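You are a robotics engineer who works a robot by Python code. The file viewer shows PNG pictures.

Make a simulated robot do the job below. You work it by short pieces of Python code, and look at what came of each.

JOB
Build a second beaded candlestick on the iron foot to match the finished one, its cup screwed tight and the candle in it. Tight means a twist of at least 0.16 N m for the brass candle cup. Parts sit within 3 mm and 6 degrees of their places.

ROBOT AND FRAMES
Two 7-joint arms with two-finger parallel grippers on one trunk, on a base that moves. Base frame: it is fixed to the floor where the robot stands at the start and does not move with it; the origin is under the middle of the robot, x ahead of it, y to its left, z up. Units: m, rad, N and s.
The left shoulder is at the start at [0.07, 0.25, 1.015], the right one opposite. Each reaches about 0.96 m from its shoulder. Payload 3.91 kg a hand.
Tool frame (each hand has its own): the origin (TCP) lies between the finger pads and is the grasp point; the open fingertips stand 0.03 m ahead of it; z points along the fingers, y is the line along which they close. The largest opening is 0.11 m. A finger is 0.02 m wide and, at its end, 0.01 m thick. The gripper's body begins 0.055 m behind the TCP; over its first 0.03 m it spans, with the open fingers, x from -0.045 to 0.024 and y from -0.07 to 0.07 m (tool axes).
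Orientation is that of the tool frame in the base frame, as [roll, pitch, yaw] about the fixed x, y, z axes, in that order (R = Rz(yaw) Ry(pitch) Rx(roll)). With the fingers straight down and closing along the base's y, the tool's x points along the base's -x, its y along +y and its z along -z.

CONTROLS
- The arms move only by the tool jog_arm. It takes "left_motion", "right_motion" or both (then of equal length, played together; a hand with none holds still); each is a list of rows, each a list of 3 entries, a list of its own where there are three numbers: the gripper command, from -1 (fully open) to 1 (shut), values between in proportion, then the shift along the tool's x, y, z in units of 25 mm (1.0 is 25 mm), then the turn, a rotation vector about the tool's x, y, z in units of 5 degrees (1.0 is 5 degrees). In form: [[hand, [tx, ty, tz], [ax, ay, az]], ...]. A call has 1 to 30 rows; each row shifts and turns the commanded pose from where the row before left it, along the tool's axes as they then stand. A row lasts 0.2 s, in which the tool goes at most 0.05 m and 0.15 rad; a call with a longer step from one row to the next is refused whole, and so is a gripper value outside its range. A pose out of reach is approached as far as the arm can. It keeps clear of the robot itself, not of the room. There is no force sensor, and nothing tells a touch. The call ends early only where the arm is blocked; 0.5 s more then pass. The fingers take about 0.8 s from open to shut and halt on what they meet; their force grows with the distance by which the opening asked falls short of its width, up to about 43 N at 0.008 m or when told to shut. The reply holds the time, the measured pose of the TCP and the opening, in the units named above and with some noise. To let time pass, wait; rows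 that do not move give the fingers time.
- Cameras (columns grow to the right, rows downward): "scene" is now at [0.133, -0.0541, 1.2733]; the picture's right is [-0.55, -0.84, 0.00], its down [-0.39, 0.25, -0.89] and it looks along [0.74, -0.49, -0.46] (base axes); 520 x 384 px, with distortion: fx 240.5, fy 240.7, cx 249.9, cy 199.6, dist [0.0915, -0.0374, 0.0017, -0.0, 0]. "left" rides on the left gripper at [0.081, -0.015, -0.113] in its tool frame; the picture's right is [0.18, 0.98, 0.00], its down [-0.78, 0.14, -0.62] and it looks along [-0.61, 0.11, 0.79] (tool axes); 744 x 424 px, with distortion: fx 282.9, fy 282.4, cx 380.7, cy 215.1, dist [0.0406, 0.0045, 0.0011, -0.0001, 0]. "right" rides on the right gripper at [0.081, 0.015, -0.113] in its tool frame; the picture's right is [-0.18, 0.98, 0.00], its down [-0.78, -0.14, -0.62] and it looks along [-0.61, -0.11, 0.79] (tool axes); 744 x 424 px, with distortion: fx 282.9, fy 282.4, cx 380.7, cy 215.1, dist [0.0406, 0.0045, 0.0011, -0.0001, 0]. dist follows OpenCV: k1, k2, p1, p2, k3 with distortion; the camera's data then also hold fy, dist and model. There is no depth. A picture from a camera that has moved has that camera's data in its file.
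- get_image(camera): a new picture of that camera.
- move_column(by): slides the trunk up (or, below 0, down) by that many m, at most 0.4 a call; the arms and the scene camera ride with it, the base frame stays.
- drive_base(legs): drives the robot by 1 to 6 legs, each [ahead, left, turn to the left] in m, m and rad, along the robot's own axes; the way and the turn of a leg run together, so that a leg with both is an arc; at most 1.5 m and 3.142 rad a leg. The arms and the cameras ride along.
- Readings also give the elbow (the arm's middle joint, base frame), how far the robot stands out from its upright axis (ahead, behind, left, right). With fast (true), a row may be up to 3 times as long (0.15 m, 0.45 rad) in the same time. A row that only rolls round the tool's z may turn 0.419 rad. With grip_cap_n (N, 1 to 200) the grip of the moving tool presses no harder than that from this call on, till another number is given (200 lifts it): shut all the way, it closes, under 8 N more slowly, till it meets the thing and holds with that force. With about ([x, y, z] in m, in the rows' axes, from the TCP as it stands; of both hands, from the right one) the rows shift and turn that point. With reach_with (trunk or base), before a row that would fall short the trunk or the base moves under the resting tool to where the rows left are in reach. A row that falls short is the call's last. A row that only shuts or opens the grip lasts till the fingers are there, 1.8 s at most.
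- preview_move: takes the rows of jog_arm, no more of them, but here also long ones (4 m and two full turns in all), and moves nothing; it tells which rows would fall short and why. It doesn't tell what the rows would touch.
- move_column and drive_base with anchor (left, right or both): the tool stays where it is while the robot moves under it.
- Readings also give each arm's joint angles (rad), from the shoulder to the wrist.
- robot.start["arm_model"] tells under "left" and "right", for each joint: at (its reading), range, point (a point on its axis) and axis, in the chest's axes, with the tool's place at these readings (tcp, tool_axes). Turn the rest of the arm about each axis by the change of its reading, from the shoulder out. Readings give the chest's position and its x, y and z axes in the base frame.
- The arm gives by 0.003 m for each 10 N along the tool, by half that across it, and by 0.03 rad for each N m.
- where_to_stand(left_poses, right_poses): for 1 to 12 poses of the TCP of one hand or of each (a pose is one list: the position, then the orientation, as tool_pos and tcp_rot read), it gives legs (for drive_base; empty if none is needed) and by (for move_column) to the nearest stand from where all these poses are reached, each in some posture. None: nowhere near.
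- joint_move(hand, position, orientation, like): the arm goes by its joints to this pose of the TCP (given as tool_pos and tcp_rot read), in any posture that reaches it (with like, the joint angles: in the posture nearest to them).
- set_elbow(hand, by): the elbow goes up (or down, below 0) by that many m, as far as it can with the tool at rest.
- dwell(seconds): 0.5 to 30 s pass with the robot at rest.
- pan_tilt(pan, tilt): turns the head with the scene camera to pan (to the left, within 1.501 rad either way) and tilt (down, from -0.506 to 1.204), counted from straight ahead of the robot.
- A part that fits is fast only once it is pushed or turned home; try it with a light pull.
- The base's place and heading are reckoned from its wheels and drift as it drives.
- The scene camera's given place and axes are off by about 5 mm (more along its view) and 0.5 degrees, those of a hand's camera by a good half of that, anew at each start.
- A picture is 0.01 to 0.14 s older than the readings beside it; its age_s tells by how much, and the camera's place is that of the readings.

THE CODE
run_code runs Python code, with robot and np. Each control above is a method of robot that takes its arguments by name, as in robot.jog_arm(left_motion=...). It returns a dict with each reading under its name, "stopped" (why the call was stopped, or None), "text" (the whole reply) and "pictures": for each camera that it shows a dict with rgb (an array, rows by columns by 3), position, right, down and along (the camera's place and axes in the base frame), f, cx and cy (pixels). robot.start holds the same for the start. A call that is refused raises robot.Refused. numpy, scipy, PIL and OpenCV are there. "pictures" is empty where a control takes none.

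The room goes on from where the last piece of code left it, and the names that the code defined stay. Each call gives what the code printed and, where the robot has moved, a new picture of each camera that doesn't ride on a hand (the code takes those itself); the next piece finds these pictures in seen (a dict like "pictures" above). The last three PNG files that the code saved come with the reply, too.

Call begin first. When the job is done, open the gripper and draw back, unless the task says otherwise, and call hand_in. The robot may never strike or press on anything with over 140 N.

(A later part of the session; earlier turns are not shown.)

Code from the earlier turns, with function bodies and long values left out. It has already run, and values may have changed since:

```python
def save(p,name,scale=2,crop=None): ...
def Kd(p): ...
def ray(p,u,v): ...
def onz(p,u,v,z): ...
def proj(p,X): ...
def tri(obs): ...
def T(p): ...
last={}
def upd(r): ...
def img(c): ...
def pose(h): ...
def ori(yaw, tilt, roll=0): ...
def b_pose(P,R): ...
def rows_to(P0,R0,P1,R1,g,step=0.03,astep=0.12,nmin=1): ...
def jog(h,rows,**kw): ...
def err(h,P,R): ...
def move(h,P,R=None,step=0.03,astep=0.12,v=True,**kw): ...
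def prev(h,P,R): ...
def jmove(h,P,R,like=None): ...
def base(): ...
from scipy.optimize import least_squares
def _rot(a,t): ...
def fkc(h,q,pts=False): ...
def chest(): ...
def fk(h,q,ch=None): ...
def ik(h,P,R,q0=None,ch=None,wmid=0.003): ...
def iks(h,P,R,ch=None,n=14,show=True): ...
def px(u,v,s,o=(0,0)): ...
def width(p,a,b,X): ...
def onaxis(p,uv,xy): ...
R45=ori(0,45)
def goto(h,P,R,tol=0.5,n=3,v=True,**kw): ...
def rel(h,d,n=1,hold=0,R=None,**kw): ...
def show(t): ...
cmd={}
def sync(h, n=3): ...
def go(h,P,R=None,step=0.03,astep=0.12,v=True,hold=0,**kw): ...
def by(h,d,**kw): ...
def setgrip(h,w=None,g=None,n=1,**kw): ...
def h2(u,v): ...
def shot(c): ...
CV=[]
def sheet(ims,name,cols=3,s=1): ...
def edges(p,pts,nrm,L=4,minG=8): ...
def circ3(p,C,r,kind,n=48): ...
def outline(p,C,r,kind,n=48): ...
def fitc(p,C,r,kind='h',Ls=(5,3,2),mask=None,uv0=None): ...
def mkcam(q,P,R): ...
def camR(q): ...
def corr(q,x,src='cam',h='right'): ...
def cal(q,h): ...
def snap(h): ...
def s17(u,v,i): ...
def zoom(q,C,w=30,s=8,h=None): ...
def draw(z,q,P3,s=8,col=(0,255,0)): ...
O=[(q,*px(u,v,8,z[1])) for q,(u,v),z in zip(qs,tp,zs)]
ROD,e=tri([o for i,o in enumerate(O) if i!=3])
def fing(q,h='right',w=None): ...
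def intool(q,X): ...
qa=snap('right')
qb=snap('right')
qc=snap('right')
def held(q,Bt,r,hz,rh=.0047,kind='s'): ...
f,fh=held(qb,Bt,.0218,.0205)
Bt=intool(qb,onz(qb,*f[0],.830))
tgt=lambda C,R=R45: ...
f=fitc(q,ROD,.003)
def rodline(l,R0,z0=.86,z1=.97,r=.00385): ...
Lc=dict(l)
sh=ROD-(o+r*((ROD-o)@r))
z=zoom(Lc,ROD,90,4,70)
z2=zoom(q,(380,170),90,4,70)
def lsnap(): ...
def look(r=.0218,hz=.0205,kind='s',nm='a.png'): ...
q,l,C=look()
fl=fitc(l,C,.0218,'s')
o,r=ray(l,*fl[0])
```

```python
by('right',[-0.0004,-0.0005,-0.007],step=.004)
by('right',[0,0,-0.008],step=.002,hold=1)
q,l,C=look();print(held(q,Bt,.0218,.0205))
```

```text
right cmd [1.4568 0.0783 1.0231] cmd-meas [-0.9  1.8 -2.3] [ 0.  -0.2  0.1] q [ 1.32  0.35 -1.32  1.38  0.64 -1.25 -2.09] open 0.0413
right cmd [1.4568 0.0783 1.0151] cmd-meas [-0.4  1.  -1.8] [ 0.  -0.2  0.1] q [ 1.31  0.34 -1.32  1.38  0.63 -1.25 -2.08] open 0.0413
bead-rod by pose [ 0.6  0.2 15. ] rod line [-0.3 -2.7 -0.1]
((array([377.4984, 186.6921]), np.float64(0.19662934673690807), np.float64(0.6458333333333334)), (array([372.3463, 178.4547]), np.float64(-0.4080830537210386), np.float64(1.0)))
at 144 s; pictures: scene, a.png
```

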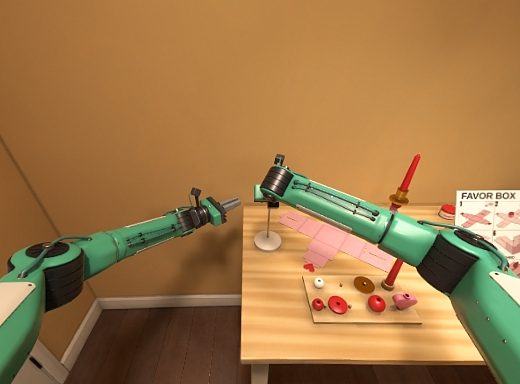

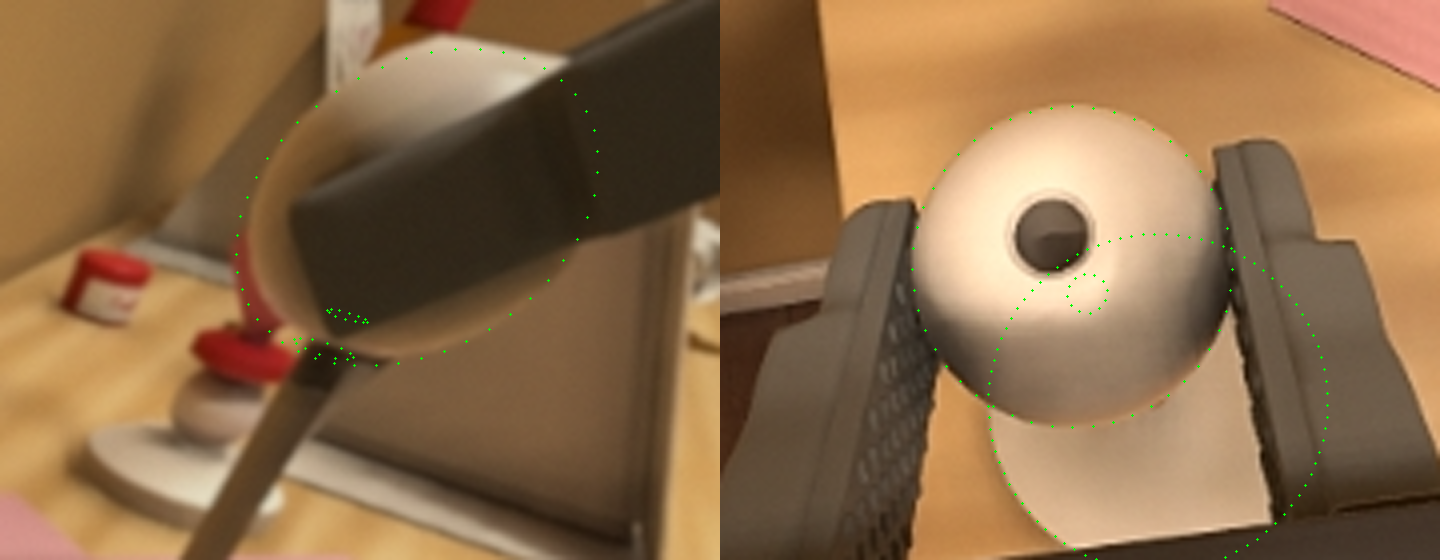

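```python
def slide(zc,hz,rh=.0047,dz=.02,r=.0218,kind='s'):
    q=snap('right');C=q['tool'][0]+q['tool'][1]@Bt;u0=fitc(q,C+[0,0,hz],rh)[0]
    while C[2]>zc+.001:
        by('right',[0,0,-min(dz,C[2]-zc)],step=.005,v=False)
        q=snap('right');l=lsnap();C=q['tool'][0]+q['tool'][1]@Bt;u=fitc(q,C+[0,0,hz],rh)[0]
        rl=rodline(l,ROD,z1=C[2]-.035)[0] if C[2]>.93 else rodline(l,ROD,z0=.955,z1=.975)[0]
        print(np.round((C-ROD)*1000,1),'z',round(C[2],4),'hole shift px',np.round(u-u0,1),'rod',np.round(rl*1000,1),'cmd-meas',np.round(err('right',*cmd['right'])[0],1))
        if np.linalg.norm(u-u0)>3: print('SLIP');break
slide(0.94,.0205)
q,l,C=look()
```

```text
[-0.6  0.1 -5.5] z 0.9817 hole shift px [-0.   0.2] rod [-0.3 -2.6 -0.1] cmd-meas [ 1.1  0.7 -0.6]
[ -0.7  -0.6 -24.6] z 0.9626 hole shift px [-0.4 -0.3] rod [-0.1 -1.3 -0.1] cmd-meas [ 1.4  2.  -3. ]
[ -0.3   0.  -45.4] z 0.9418 hole shift px [-0.5 -0.9] rod [-0.4 -2.5 -0.1] cmd-meas [ 0.9  1.3 -1.1]
[ -0.8  -0.6 -47.8] z 0.9394 hole shift px [-0.5 -1. ] rod [ 0.   0.  -0.1] cmd-meas [ 1.2  1.6 -1.4]
bead-rod by pose [ -0.8  -0.6 -47.8] rod line [ 0.  -0.5 -0.1]
at 149 s; pictures: scene, a.png
```

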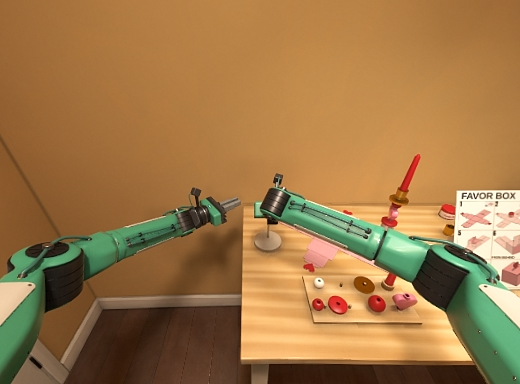

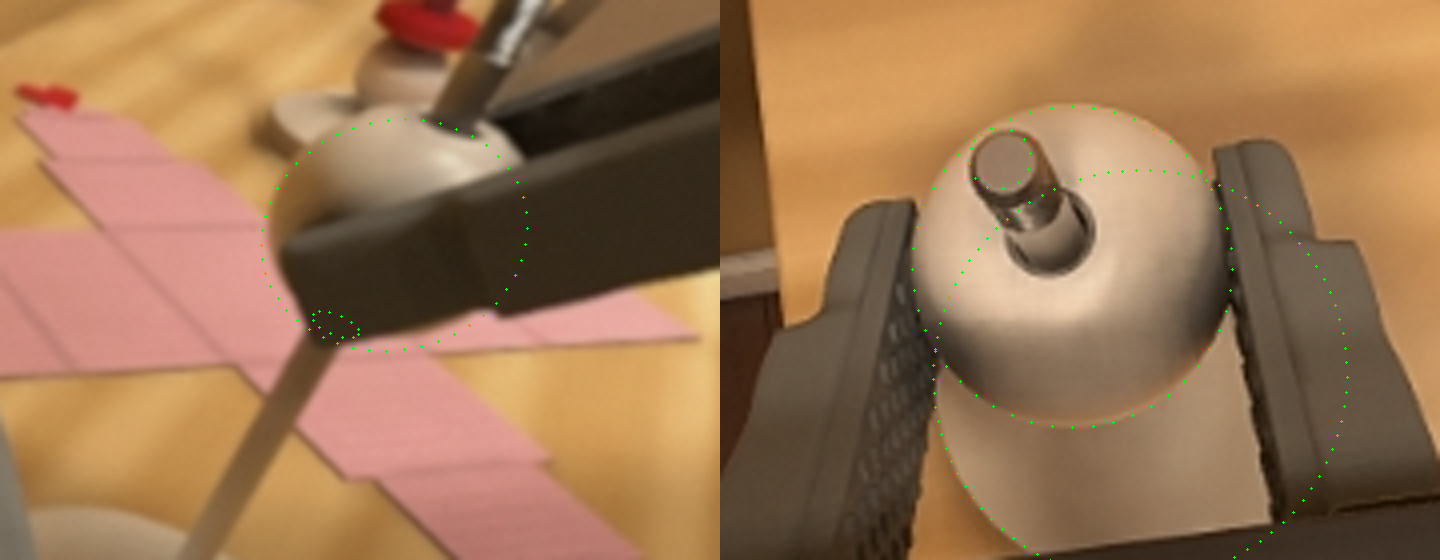

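```python
def slide2(zc,dz=.025):
    q=snap('right');C=q['tool'][0]+q['tool'][1]@Bt
    while C[2]>zc+.0012:
        e=(ROD-C)*[.4,.4,0]
        by('right',e+[0,0,-min(dz,C[2]-zc)],step=.006,v=False)
        q=snap('right');l=lsnap();C=q['tool'][0]+q['tool'][1]@Bt
        rl=rodline(l,ROD,z0=.955,z1=.975)[0]
        print(np.round((C-ROD)*1000,1),'z',round(C[2],4),'rod',np.round(rl*1000,1),'cmd-meas',np.round(err('right',*cmd['right'])[0],1))
        if C[2]<.925 and abs(rl[0])>.002: print('ROD MOVED');break
slide2(0.851)
q,l,C=look();save(l,'b.png')
```

```text
[ -0.3   0.6 -71.1] z 0.9161 rod [-0.3 -6.1 -0.2] cmd-meas [ 1.   0.5 -2.1]
[  0.1   0.7 -97.7] z 0.8895 rod [-0.3 -4.3 -0.2] cmd-meas [ 1.2  0.7 -0.5]
[  -0.1   -0.2 -122.5] z 0.8647 rod [-0.3 -8.8 -0.2] cmd-meas [ 0.1  0.6 -1.2]
[   0.4   -0.4 -135.3] z 0.8519 rod [-0.3 -3.4 -0.2] cmd-meas [ 1.   0.8 -1.8]
bead-rod by pose [   0.4   -0.4 -135.3] rod line None
at 154 s; pictures: scene, a.png, b.png
```

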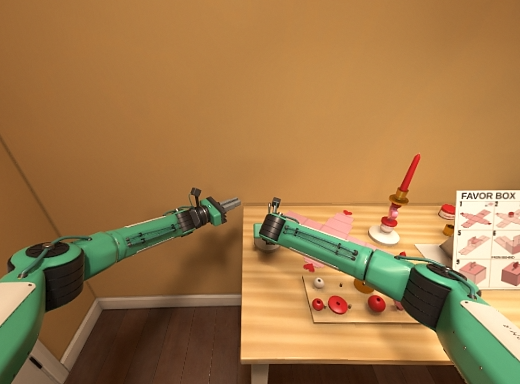

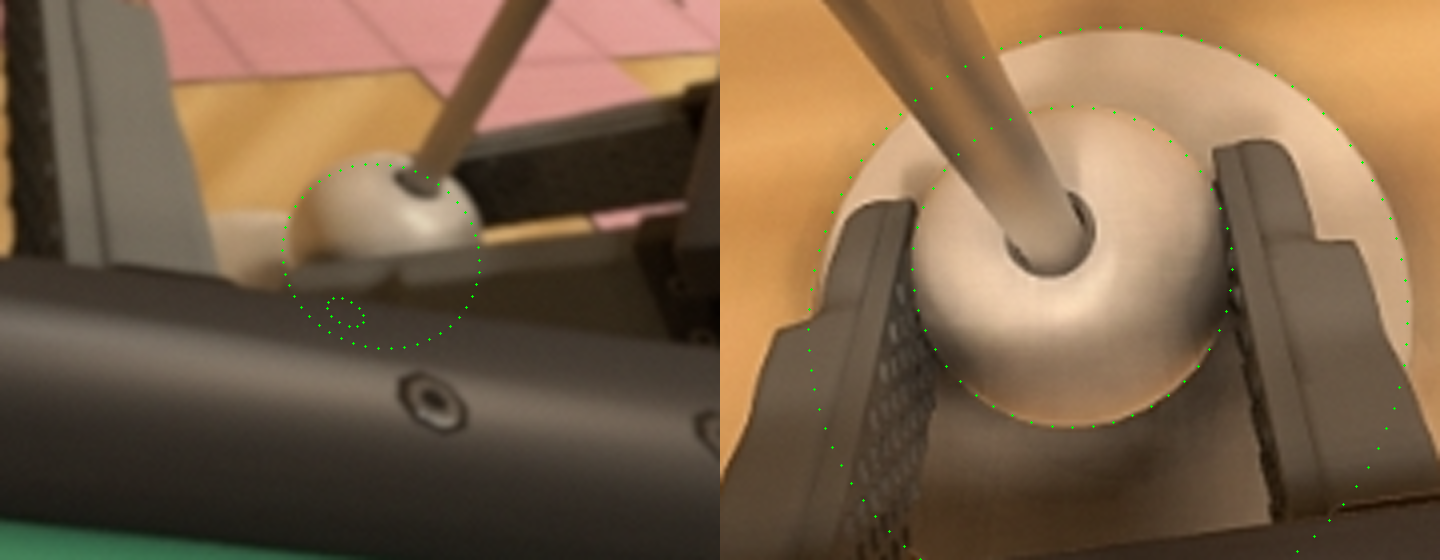

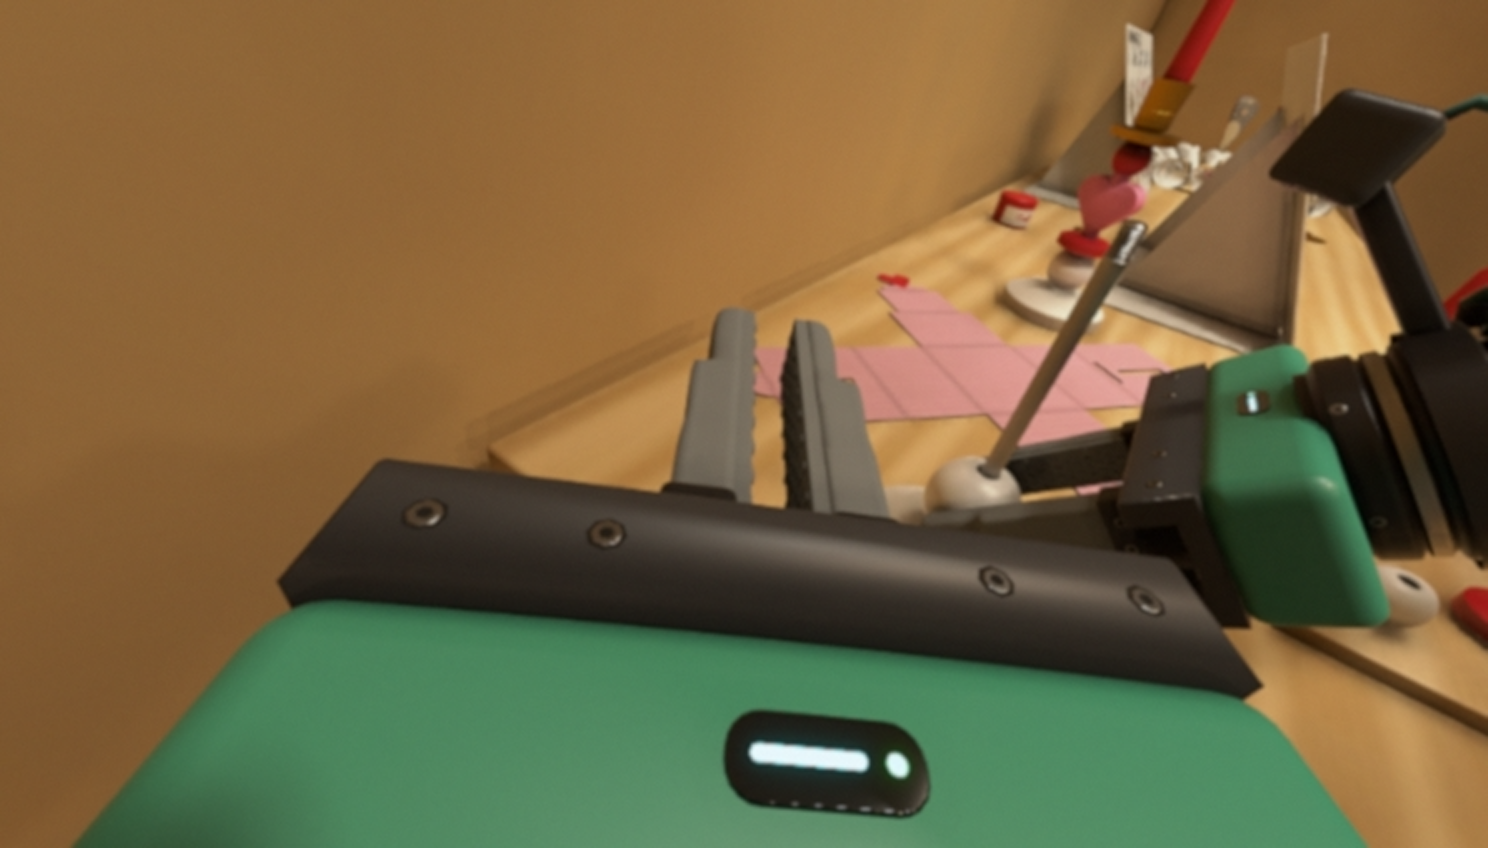

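```python
by('right',[0,0,-.003],step=.003,hold=1);qa=snap('right')
setgrip('right',w=.06,n=2);qb=snap('right')
C=qa['tool'][0]+qa['tool'][1]@Bt
print(C,fitc(qa,C,.0218,'s'),fitc(qb,C,.0218,'s'))
go('right',cmd['right'][0]+[-.07,0,.05]);q=snap('right')
f=fitc(q,C,.0218,'s');print(f,onaxis(q,f[0],ROD[:2]))
go('right',[1.33,0.02,0.97],R45)
DISC=np.array([1.2083,-0.103,0.817])
for yw,tl in((-55,60),(-50,60),(-55,55)):
    R=ori(yw,tl);print(yw,tl,ik('right',DISC-R@[-.005,0,.027],R,last['right_joint angles']));prev('right',DISC-R@[-.005,0,.027]+[0,0,.05],R)
save(q,'a.png')
```

```text
right cmd [1.4572 0.0781 0.8617] cmd-meas [ 1.4  1.  -1.1] [-0.  -0.1 -0.1] q [ 1.13  0.3  -1.4   1.23  0.45 -1.03 -1.99] open 0.0412
right opening 0.0602
[1.4695 0.0771 0.8482] (array([377.5448, 186.4091]), np.float64(0.38302163568715214), np.float64(0.7291666666666667)) (array([378.1199, 187.4269]), np.float64(0.03923380578188647), np.float64(0.7291666666666667))
right cmd [1.3872 0.0781 0.9117] cmd-meas [ 1.6  2.  -4.4] [-0.1 -0.1 -0.1] q [ 1.14  0.42 -1.39  1.57  0.45 -1.24 -1.91] open 0.0602
(array([374.094 , 112.6632]), np.float64(-0.06776741679677331), np.float64(0.5625)) [1.4703 0.0778 0.8476]
right cmd [1.33 0.02 0.97] cmd-meas [-0.7  0.8 -1.9] [-0.1 -0.1 -0.1] q [ 1.17  0.62 -1.34  1.87  0.52 -1.36 -1.9 ] open 0.0602
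-55 60 (array([ 1.3305,  0.711 , -1.8427,  1.9181,  0.834 , -1.5817, -0.8335]), np.float64(4.764563281152992e-05), np.float64(0.42543864136134046))
every row is in reach
-50 60 (array([ 1.2944,  0.7372, -1.8042,  1.942 ,  0.7805, -1.57  , -0.9228]), np.float64(4.802027264623814e-05), np.float64(0.43715713260092115))
every row is in reach
-55 55 (array([ 1.3496,  0.6725, -1.8999,  1.9226,  0.7818, -1.631 , -0.7736]), np.float64(5.542654523227179e-05), np.float64(0.3761783708693309))
every row is in reach
at 157 s; pictures: scene, a.png
```

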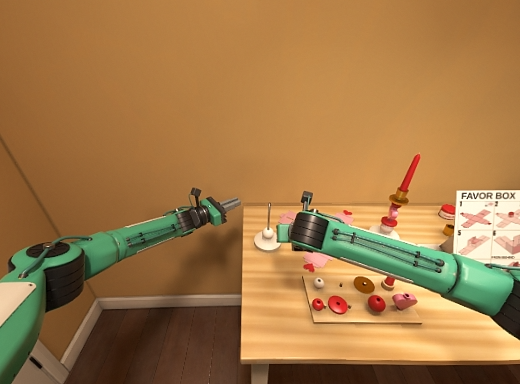

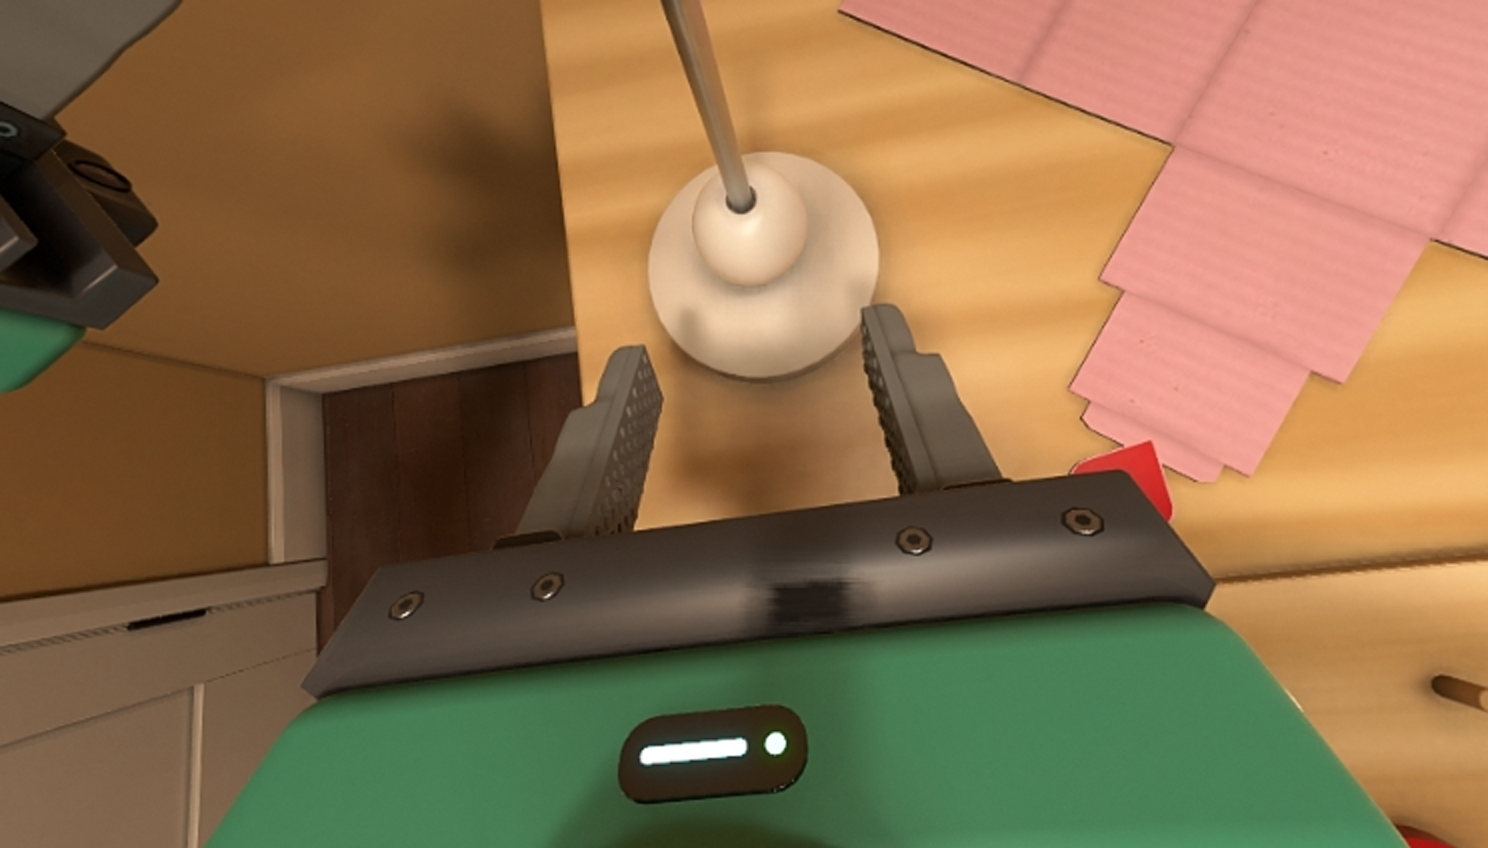

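```python
RG=ori(-55,60);Bt=np.array([-.005,0,.027])
setgrip('right',w=.064)
go('right',[1.24,-0.05,0.95],ori(-30,55))
go('right',DISC-RG@Bt+[0,0,.05],RG,hold=1);q=snap('right')
fh=fitc(q,DISC+[0,0,.007],.0053);f=fitc(q,DISC+[0,0,.002],.026);print(fh,f,onz(q,*fh[0],.824),onz(q,*f[0],.819))
D=onz(q,*f[0],.819)-[0,0,.002]
by('right',D-q['tool'][0]-RG@Bt+[0,0,.016],step=.01,hold=1);q=snap('right')
fh=fitc(q,DISC+[0,0,.007],.0053);f=fitc(q,DISC+[0,0,.002],.026);print(fh,f,onz(q,*fh[0],.824),onz(q,*f[0],.819))
D=onz(q,*f[0],.819)-[0,0,.002];print(D-q['tool'][0]-RG@Bt)
z=zoom(q,D,130,4,90);draw(z,q,np.r_[circ3(q,D,.026,'h')],4);draw(z,q,fing(q),4,(0,0,255))
Pt,Rt=q['tool'];dd=D-Pt-RG@Bt
draw(z,q,np.array([Pt+dd+Rt@[x,y,.03] for x in(-.01,0,.01) for y in(-.042,-.032,.032,.042)]),4,(255,0,255))
save(z[0],'a.png',1)
```

```text
right opening 0.0639
right cmd [ 1.24 -0.05  0.95] cmd-meas [-2.   1.9 -4.5] [ 0.2  0.2 -0.2] q [ 1.08  0.69 -1.27  2.03  0.6  -1.8  -1.49] open 0.0639
right cmd [ 1.203  -0.0955  0.8929] cmd-meas [-1.5  1.4 -2.2] [ 0.  -0.   0.1] q [ 0.94  0.71 -1.23  1.99  0.63 -1.92 -1.13] open 0.0639
(array([386.8669, 186.8292]), np.float64(0.32570868130645925), np.float64(0.9791666666666666)) (array([386.9704, 186.6519]), np.float64(0.1415317674962555), np.float64(1.0)) [ 1.2079 -0.1034  0.824 ] [ 1.208  -0.1032  0.819 ]
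right cmd [ 1.2009 -0.0944  0.8569] cmd-meas [ 0.6  0.5 -0.7] [ 0. -0. -0.] q [ 0.89  0.71 -1.26  1.95  0.58 -1.86 -1.12] open 0.0639
(array([378.5212, 185.8058]), np.float64(0.34279354759118946), np.float64(0.9375)) (array([378.8832, 185.6943]), np.float64(0.1140850645166586), np.float64(1.0)) [ 1.2075 -0.1024  0.824 ] [ 1.2077 -0.1021  0.819 ]
[ 0.0014  0.0002 -0.0149]
at 163 s; pictures: scene, a.png
```

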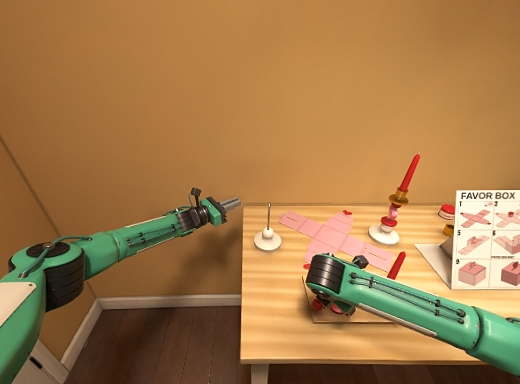

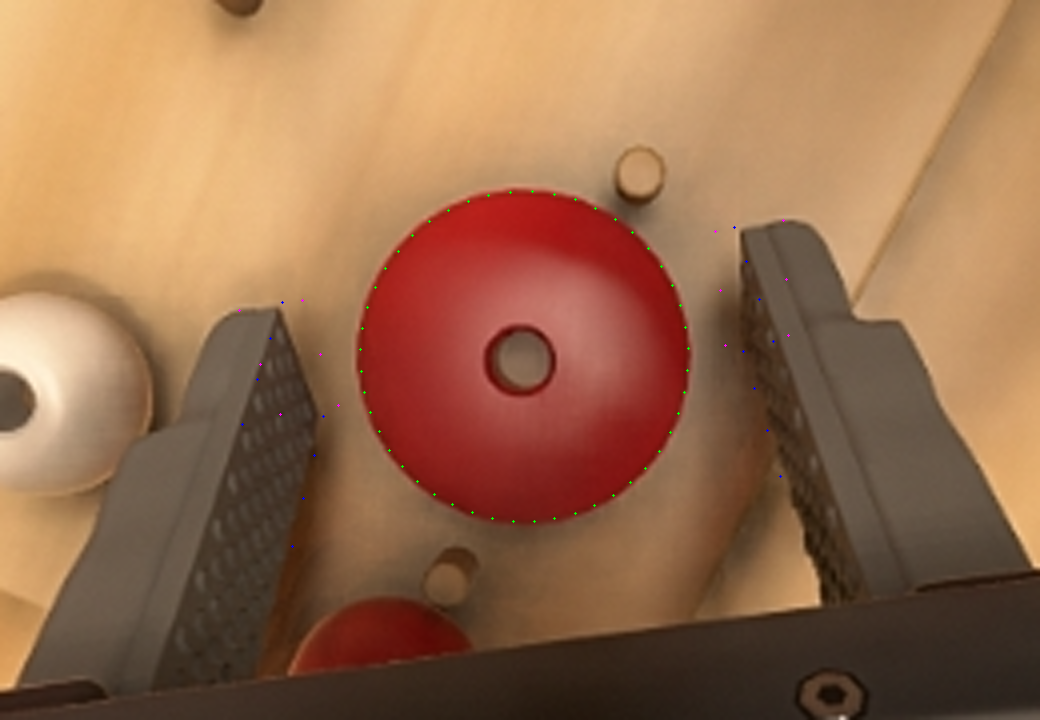

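```python
by('right',[0.0008,0.0,-0.0148],step=.004,hold=1);qa=snap('right')
setgrip('right',g=1,n=2,grip_cap_n=15);qb=snap('right')
by('right',[0,0,0.02],step=.005);by('right',[0,0,0.05]);qc=snap('right')
def held2(q,r,hz,rh,zr):
    Pt,Rt=q['tool'];C=Pt+Rt@Bt
    return fitc(q,C+[0,0,zr],r),fitc(q,C+[0,0,hz],rh)
for q in(qa,qb,qc): print(held2(q,.026,.007,.0053,.002),q['tool'][0])
sheet([zoom(q,(380,190),70,4,60)[0] for q in(qa,qb,qc)],'a.png',3)
```

```text
right cmd [ 1.2017 -0.0944  0.8421] cmd-meas [-0.8  1.7  0.1] [ 0.1 -0.   0.1] q [ 0.88  0.7  -1.27  1.93  0.56 -1.84 -1.11] open 0.0639
right opening 0.0489
right cmd [ 1.2017 -0.0944  0.8621] cmd-meas [ 0.2 -0.1 -0.1] [-0.1 -0.1  0.1] q [ 0.9   0.71 -1.25  1.96  0.59 -1.87 -1.12] open 0.0489
right cmd [ 1.2017 -0.0944  0.9121] cmd-meas [-1.4  0.2 -2.3] [-0.1 -0.  -0.1] q [ 1.    0.72 -1.26  2.01  0.69 -1.94 -1.1 ] open 0.0489
((array([377.0097, 186.0717]), np.float64(0.3351689140955613), np.float64(1.0)), (array([376.528 , 186.3272]), np.float64(0.43291452262378566), np.float64(0.8958333333333334))) [ 1.2022 -0.0957  0.8424]
((array([378.1867, 185.6328]), np.float64(0.4228958062942918), np.float64(0.8125)), (array([377.745 , 185.8321]), np.float64(0.39266082502465594), np.float64(0.9583333333333334))) [ 1.2016 -0.0947  0.8427]
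((array([378.1868, 185.6391]), np.float64(0.41186706779682064), np.float64(0.7708333333333333)), (array([377.7389, 185.8322]), np.float64(0.39481160624899364), np.float64(1.0))) [ 1.2031 -0.0946  0.9146]
at 168 s; pictures: scene, a.png
```

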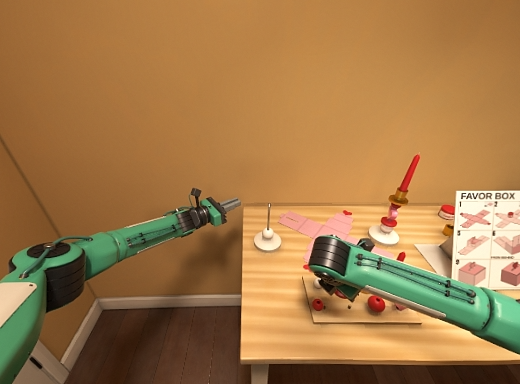

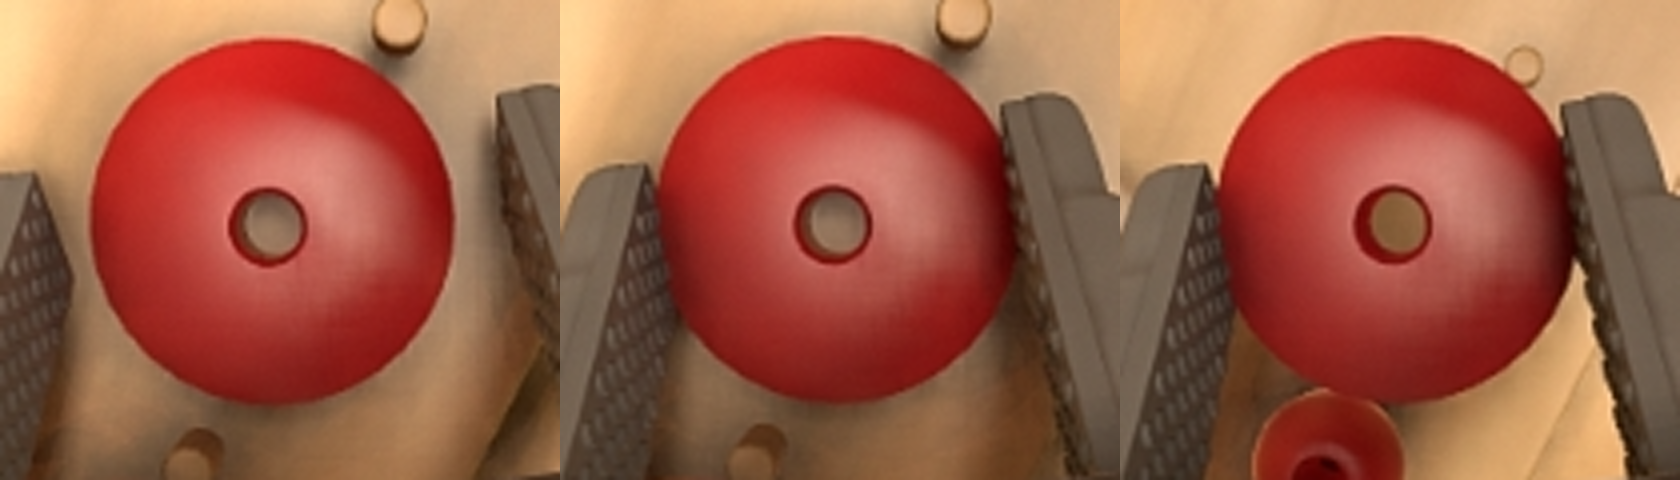

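```python
f,fh=held2(qb,.026,.007,.0053,.002)
Bt=intool(qb,onz(qb,*f[0],.819)-[0,0,.002]);print(Bt)
R60=ori(0,60)
go('right',[1.22,-0.09,0.94],ori(-20,60))
go('right',[1.30,-0.05,1.05],R60)
go('right',tgt([ROD[0]-.04,ROD[1],ROD[2]+.007+.015],R60),R60,hold=2)
q=snap('right');f=fitc(q,ROD,.003);Rn=onz(q,*f[0],ROD[2]);C=q['tool'][0]+q['tool'][1]@Bt;print(f,Rn,C)
by('right',(Rn-C)*[1,1,0]+[0,0,ROD[2]+.007+.008-C[2]],step=.015,hold=2)
q,l,C=look(.026,.007,'h')
z=zoom(q,C,20,16);draw(z,q,np.r_[circ3(q,C-[0,0,.007],.0046,'h',24)],16);draw(z,q,circ3(q,ROD,.003,'h',24),16,(0,0,255));save(z[0],'b.png',1)
```

```text
[-0.0039 -0.0003  0.0274]
right cmd [ 1.22 -0.09  0.94] cmd-meas [-0.4  0.6 -1.4] [ 0.2 -0.1  0.1] q [ 1.08  0.86 -1.3   2.1   0.72 -1.61 -1.64] open 0.0489
right cmd [ 1.3  -0.05  1.05] cmd-meas [ 1.4 -3.8 -2.7] [ 0.   0.3 -0. ] q [ 1.29  0.75 -1.21  1.92  0.96 -1.54 -2.08] open 0.0489
right cmd [1.42   0.0774 1.0349] cmd-meas [ 3.  -0.4 -2.8] [ 0.  0. -0.] q [ 1.37  0.34 -1.28  1.39  0.9  -1.45 -2.16] open 0.0489
(array([372.4333, 120.6842]), np.float64(-0.10638208944497801), np.float64(0.8958333333333334)) [1.4697 0.0775 0.9872] [1.4287 0.0779 1.0114]
right cmd [1.461  0.0769 1.0256] cmd-meas [ 0.5  0.5 -1.5] [ 0.  0. -0.] q [ 1.38  0.28 -1.28  1.2   0.91 -1.38 -2.26] open 0.0489
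bead-rod by pose [ 0.4 -0.8 13.9] rod line [-0.1 -0.3 -0.1]
at 175 s; pictures: scene, a.png, b.png
```

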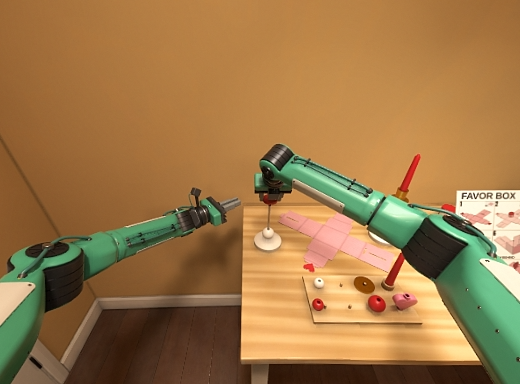

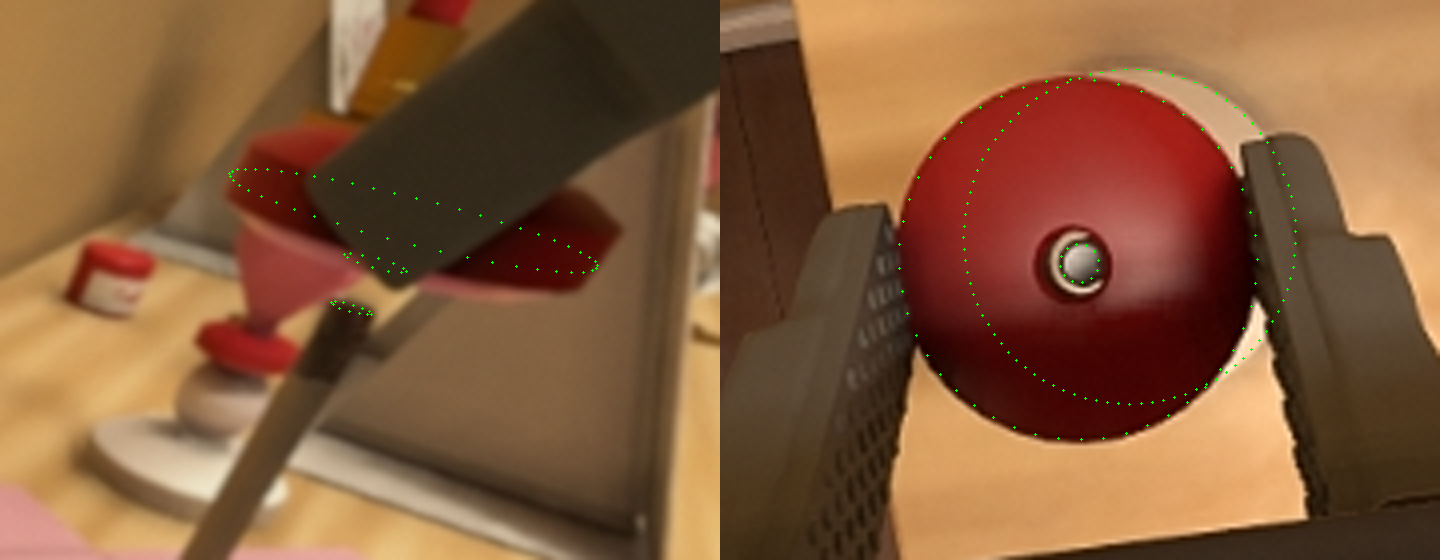

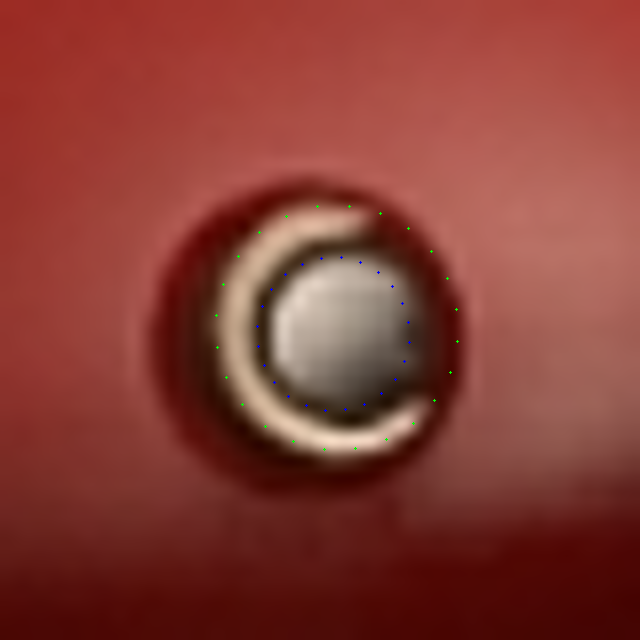

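```python
by('right',[-0.0002,0.0002,-0.022],step=.003,hold=1)
q,l,C=look(.026,.007,'h');print(held2(q,.026,.007,.0053,.002))
f=held2(q,.026,.007,.0053,.002)[0]
if np.linalg.norm(f[0]-[378.19,185.64])<1:
    slide2(0.877);q,l,C=look(.026,.007,'h','b.png')
```

```text
right cmd [1.4608 0.0771 1.0036] cmd-meas [ 0.9  0.3 -2.9] [-0.1  0.  -0.1] q [ 1.35  0.27 -1.29  1.2   0.89 -1.35 -2.25] open 0.0489
bead-rod by pose [ 0.3 -0.3 -6.3] rod line [-0.1  0.5 -0.1]
((array([378.1671, 185.5818]), np.float64(0.27225181552972294), np.float64(0.9166666666666666)), (array([377.0999, 187.0833]), np.float64(-4.08059665985226), np.float64(1.0)))
[  1.   -0.8 -32.9] z 0.9543 rod [  -5.4 -478.3   -1.8] cmd-meas [ 0.4  0.9 -0.8]
[ -1.2   0.9 -56.5] z 0.9307 rod [-0.7 -4.1  0.1] cmd-meas [ 1.6  0.3 -3.3]
[  0.   -0.9 -82.1] z 0.9051 rod [ -0.5 -10.9  -0.2] cmd-meas [ 0.6  1.4 -1.9]
[   0.8    1.2 -108. ] z 0.8792 rod [-0.3 -8.4 -0.2] cmd-meas [ 0.8 -1.1 -1.7]
[  -0.3    0.3 -110.2] z 0.877 rod [-0.4 -5.6 -0.2] cmd-meas [ 1.  -0.3 -1. ]
bead-rod by pose [  -0.3    0.3 -110.2] rod line None
at 183 s; pictures: scene, a.png, b.png
```

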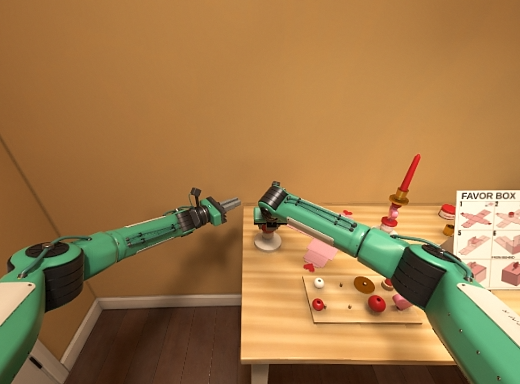

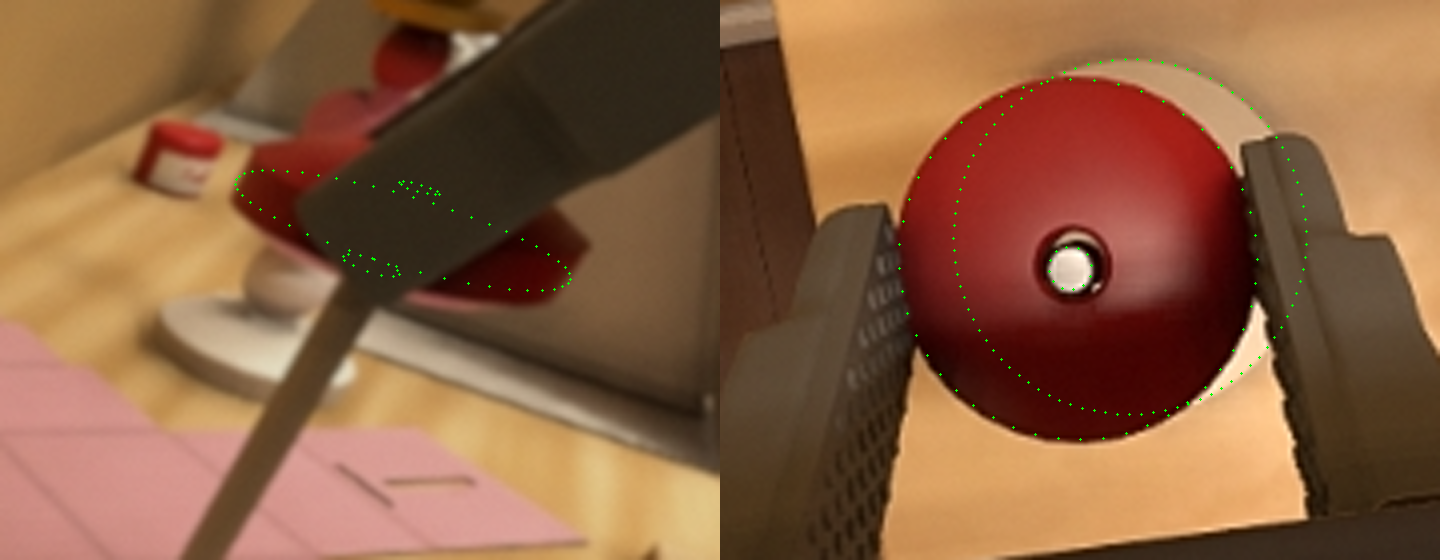

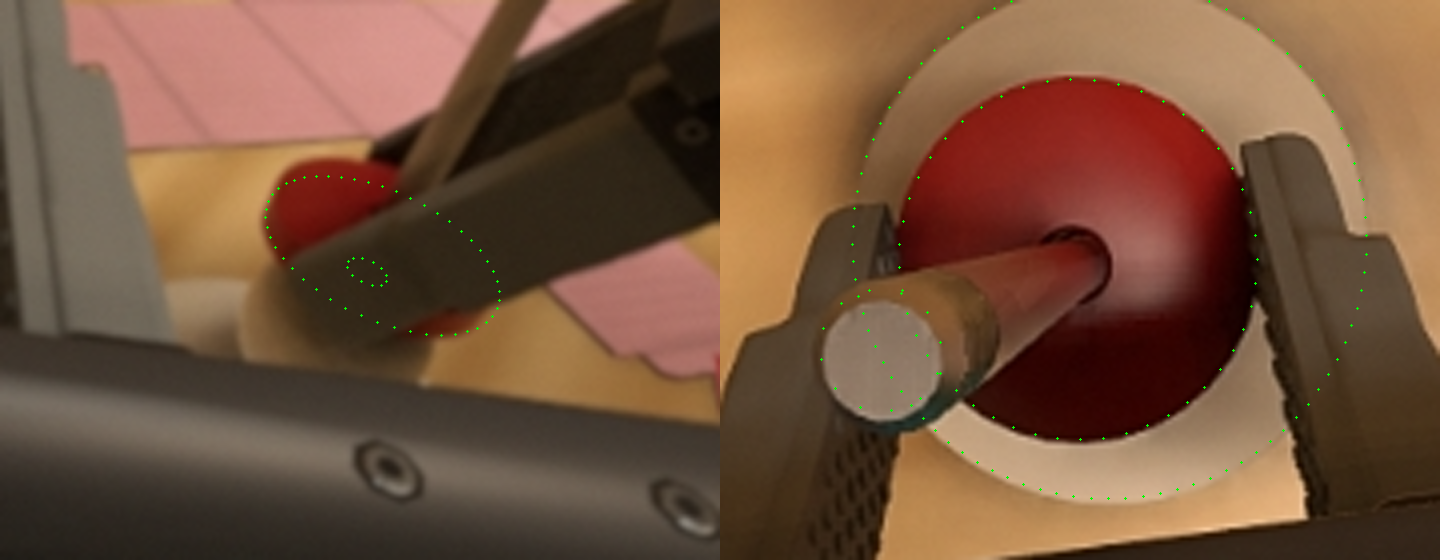

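```python
qa=snap('right');setgrip('right',w=.066,n=2);qb=snap('right')
print(held2(qa,.026,.007,.0053,.002)[0],held2(qb,.026,.007,.0053,.002)[0])
go('right',cmd['right'][0]+[-.07,0,.03]);l=lsnap()
go('right',[1.33,0.0,1.06],R45)
go('right',[1.36,-0.22,1.06],ori(-30,20),hold=1);h1=snap('right')
go('right',[1.36,-0.29,1.06],ori(-20,20),hold=1);h2_=snap('right')
go('right',[1.22,-0.26,1.06],ori(0,40))
go('right',[1.15,-0.275,0.93],ori(0,30))
go('right',[1.13,-0.275,0.88],ori(0,25),hold=1);h3=snap('right')
FIN=np.array([1.505,-0.370,0.92]);HT=np.array([1.206,-0.2755,0.8695])
zz=[zoom(h1,FIN,60,4,80),zoom(h2_,FIN,60,4,80),zoom(h3,HT-[0,0,.03],60,4,80)];print([z[1] for z in zz]);sheet([z[0] for z in zz],'a.png',3);save(l,'b.png',3,(400,40,700,290))
```

```text
right opening 0.0658
(array([378.2489, 185.5613]), np.float64(0.26658104687447554), np.float64(0.8541666666666666)) (array([378.4242, 185.0721]), np.float64(0.05768457276000305), np.float64(0.875))
right cmd [1.3904 0.077  0.9315] cmd-meas [ 2.1 -2.8 -0. ] [0.  0.1 0.1] q [ 1.22  0.37 -1.35  1.46  0.78 -1.35 -2.06] open 0.0658
right cmd [1.33 0.   1.06] cmd-meas [-0.2  0.4 -2.5] [-0.  -0.2 -0.1] q [ 1.3   0.66 -1.28  1.92  0.68 -1.44 -1.97] open 0.0658
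right cmd [ 1.36 -0.22  1.06] cmd-meas [ 1.6  1.4 -2.2] [-0.   0.2 -0.2] q [ 1.18  0.94 -1.3   1.9   0.12 -1.45 -1.64] open 0.0658
right cmd [ 1.36 -0.29  1.06] cmd-meas [ 2.1 -0.  -1.9] [-0.2 -0.  -0.2] q [ 1.16  1.14 -1.28  1.89  0.19 -1.08 -1.72] open 0.0658
right cmd [ 1.22 -0.26  1.06] cmd-meas [ 0.2  2.  -1.8] [ 0.1 -0.  -0. ] q [ 1.23  1.46 -1.3   2.21  0.8  -0.94 -2.15] open 0.0658
right cmd [ 1.15  -0.275  0.93 ] cmd-meas [-1.6 -2.4 -3.2] [-0.   0.2  0.2] q [ 0.88  1.55 -1.5   2.27 -0.16 -0.72 -1.45] open 0.0658
right cmd [ 1.13  -0.275  0.88 ] cmd-meas [ 0.1  0.1 -2.8] [-0.1  0.1  0. ] q [ 0.75  1.5  -1.58  2.21 -0.58 -0.79 -1.14] open 0.0658
[(371, 51), (350, 74), (320, 68)]
at 194 s; pictures: scene, a.png, b.png
```

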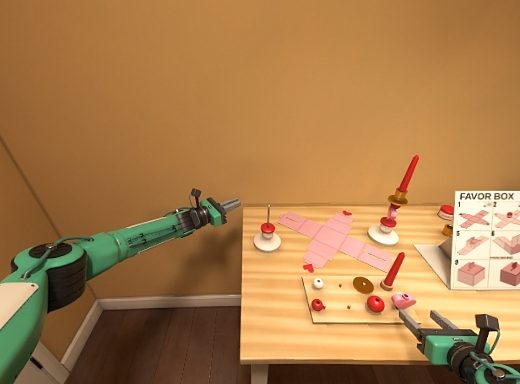

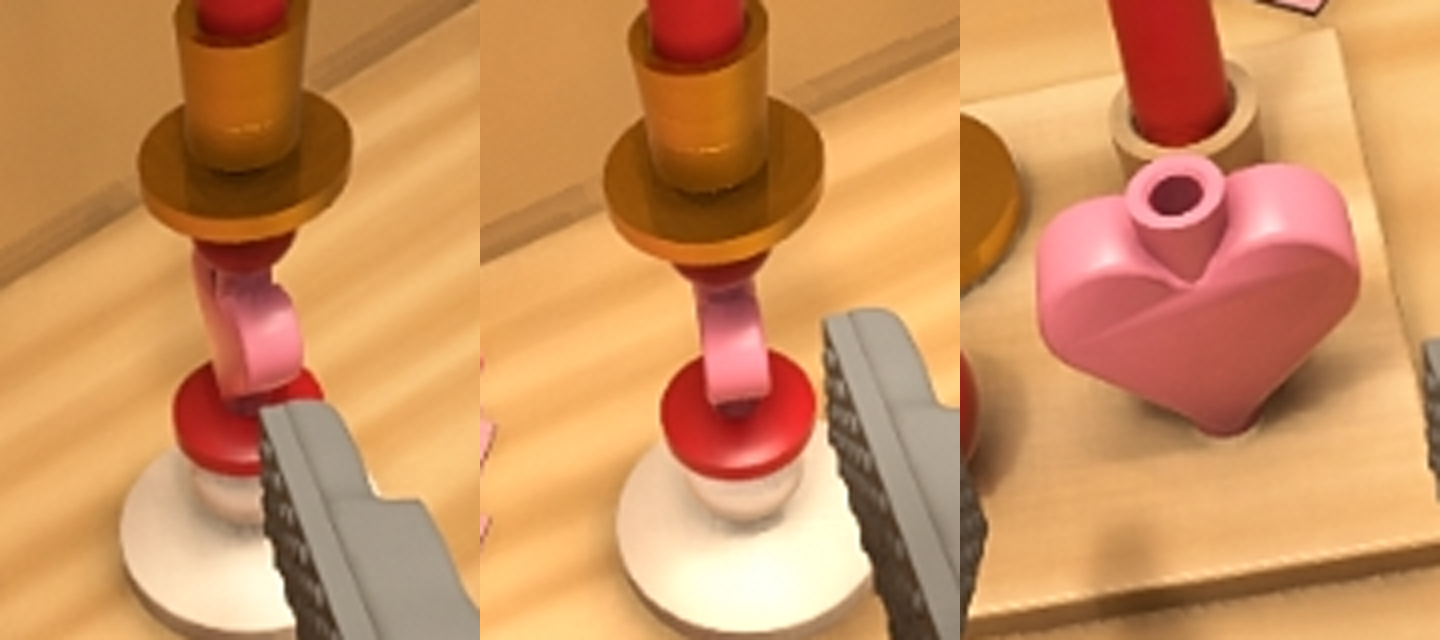

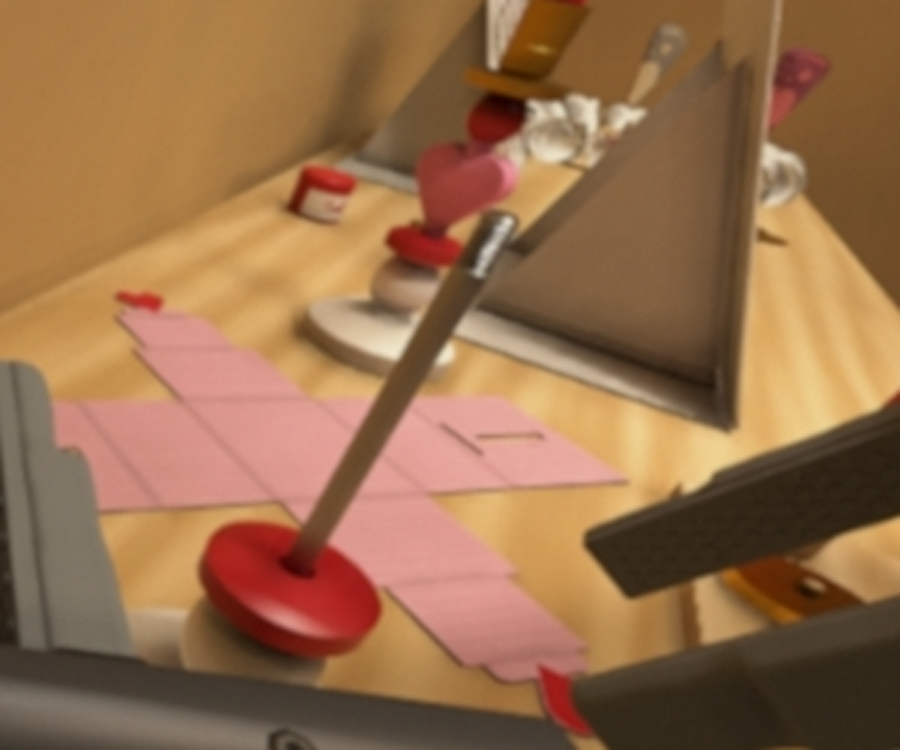

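```python
def heart(top,yaw,rl=.0165,off=.014,dz=.0205,th=.008,H=.06):
    u=np.array([np.cos(np.radians(yaw)),np.sin(np.radians(yaw)),0]);w=np.array([-u[1],u[0],0]);P=[]
    for sg in(-1,1):
        for s2 in(-1,1):
            for a in np.radians(np.arange(-45,140,12)): P.append(top+u*sg*(off+rl*np.cos(a))+[0,0,-dz+rl*np.sin(a)]+w*s2*th)
    for a in np.arange(16)*np.pi/8:
        for z in(0,-H): P.append(top+[.008*np.cos(a),.008*np.sin(a),z])
    return np.array(P)
print(h1['position'],h2_['position'])
ft,e=tri([(h1,*px(246,165,4,(371,51))),(h2_,*px(714-480,178,4,(350,74)))]);print('fin pan centre',ft,e)
fd,e=tri([(h1,*px(250,402,4,(371,51))),(h2_,*px(738-480,405,4,(350,74)))]);print('fin disc centre',fd,e)
FT=np.array([fd[0],fd[1],.9425])
ims=[]
for q,t,y in((h1,FT,-23),(h2_,FT,-23),(h3,HT,90),(cal(CV[6],'right'),HT,90),(cal(CV[0],'right'),HT,90),(cal(CV[1],'right'),HT,90)):
    z=zoom(q,t-[0,0,.03],60,4,60);draw(z,q,heart(t,y),4);ims.append(z[0])
sheet(ims,'a.png',3)
```

```text
[ 1.283  -0.1966  1.1773] [ 1.2792 -0.2784  1.1778]
fin pan centre [ 1.5038 -0.3717  0.9747] [array([0., 0.]), array([-0., -0.])]
fin disc centre [ 1.502  -0.371   0.8839] [array([0.2, 0.4]), array([-0.2, -0.4])]
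at 194 s; pictures: a.png
```

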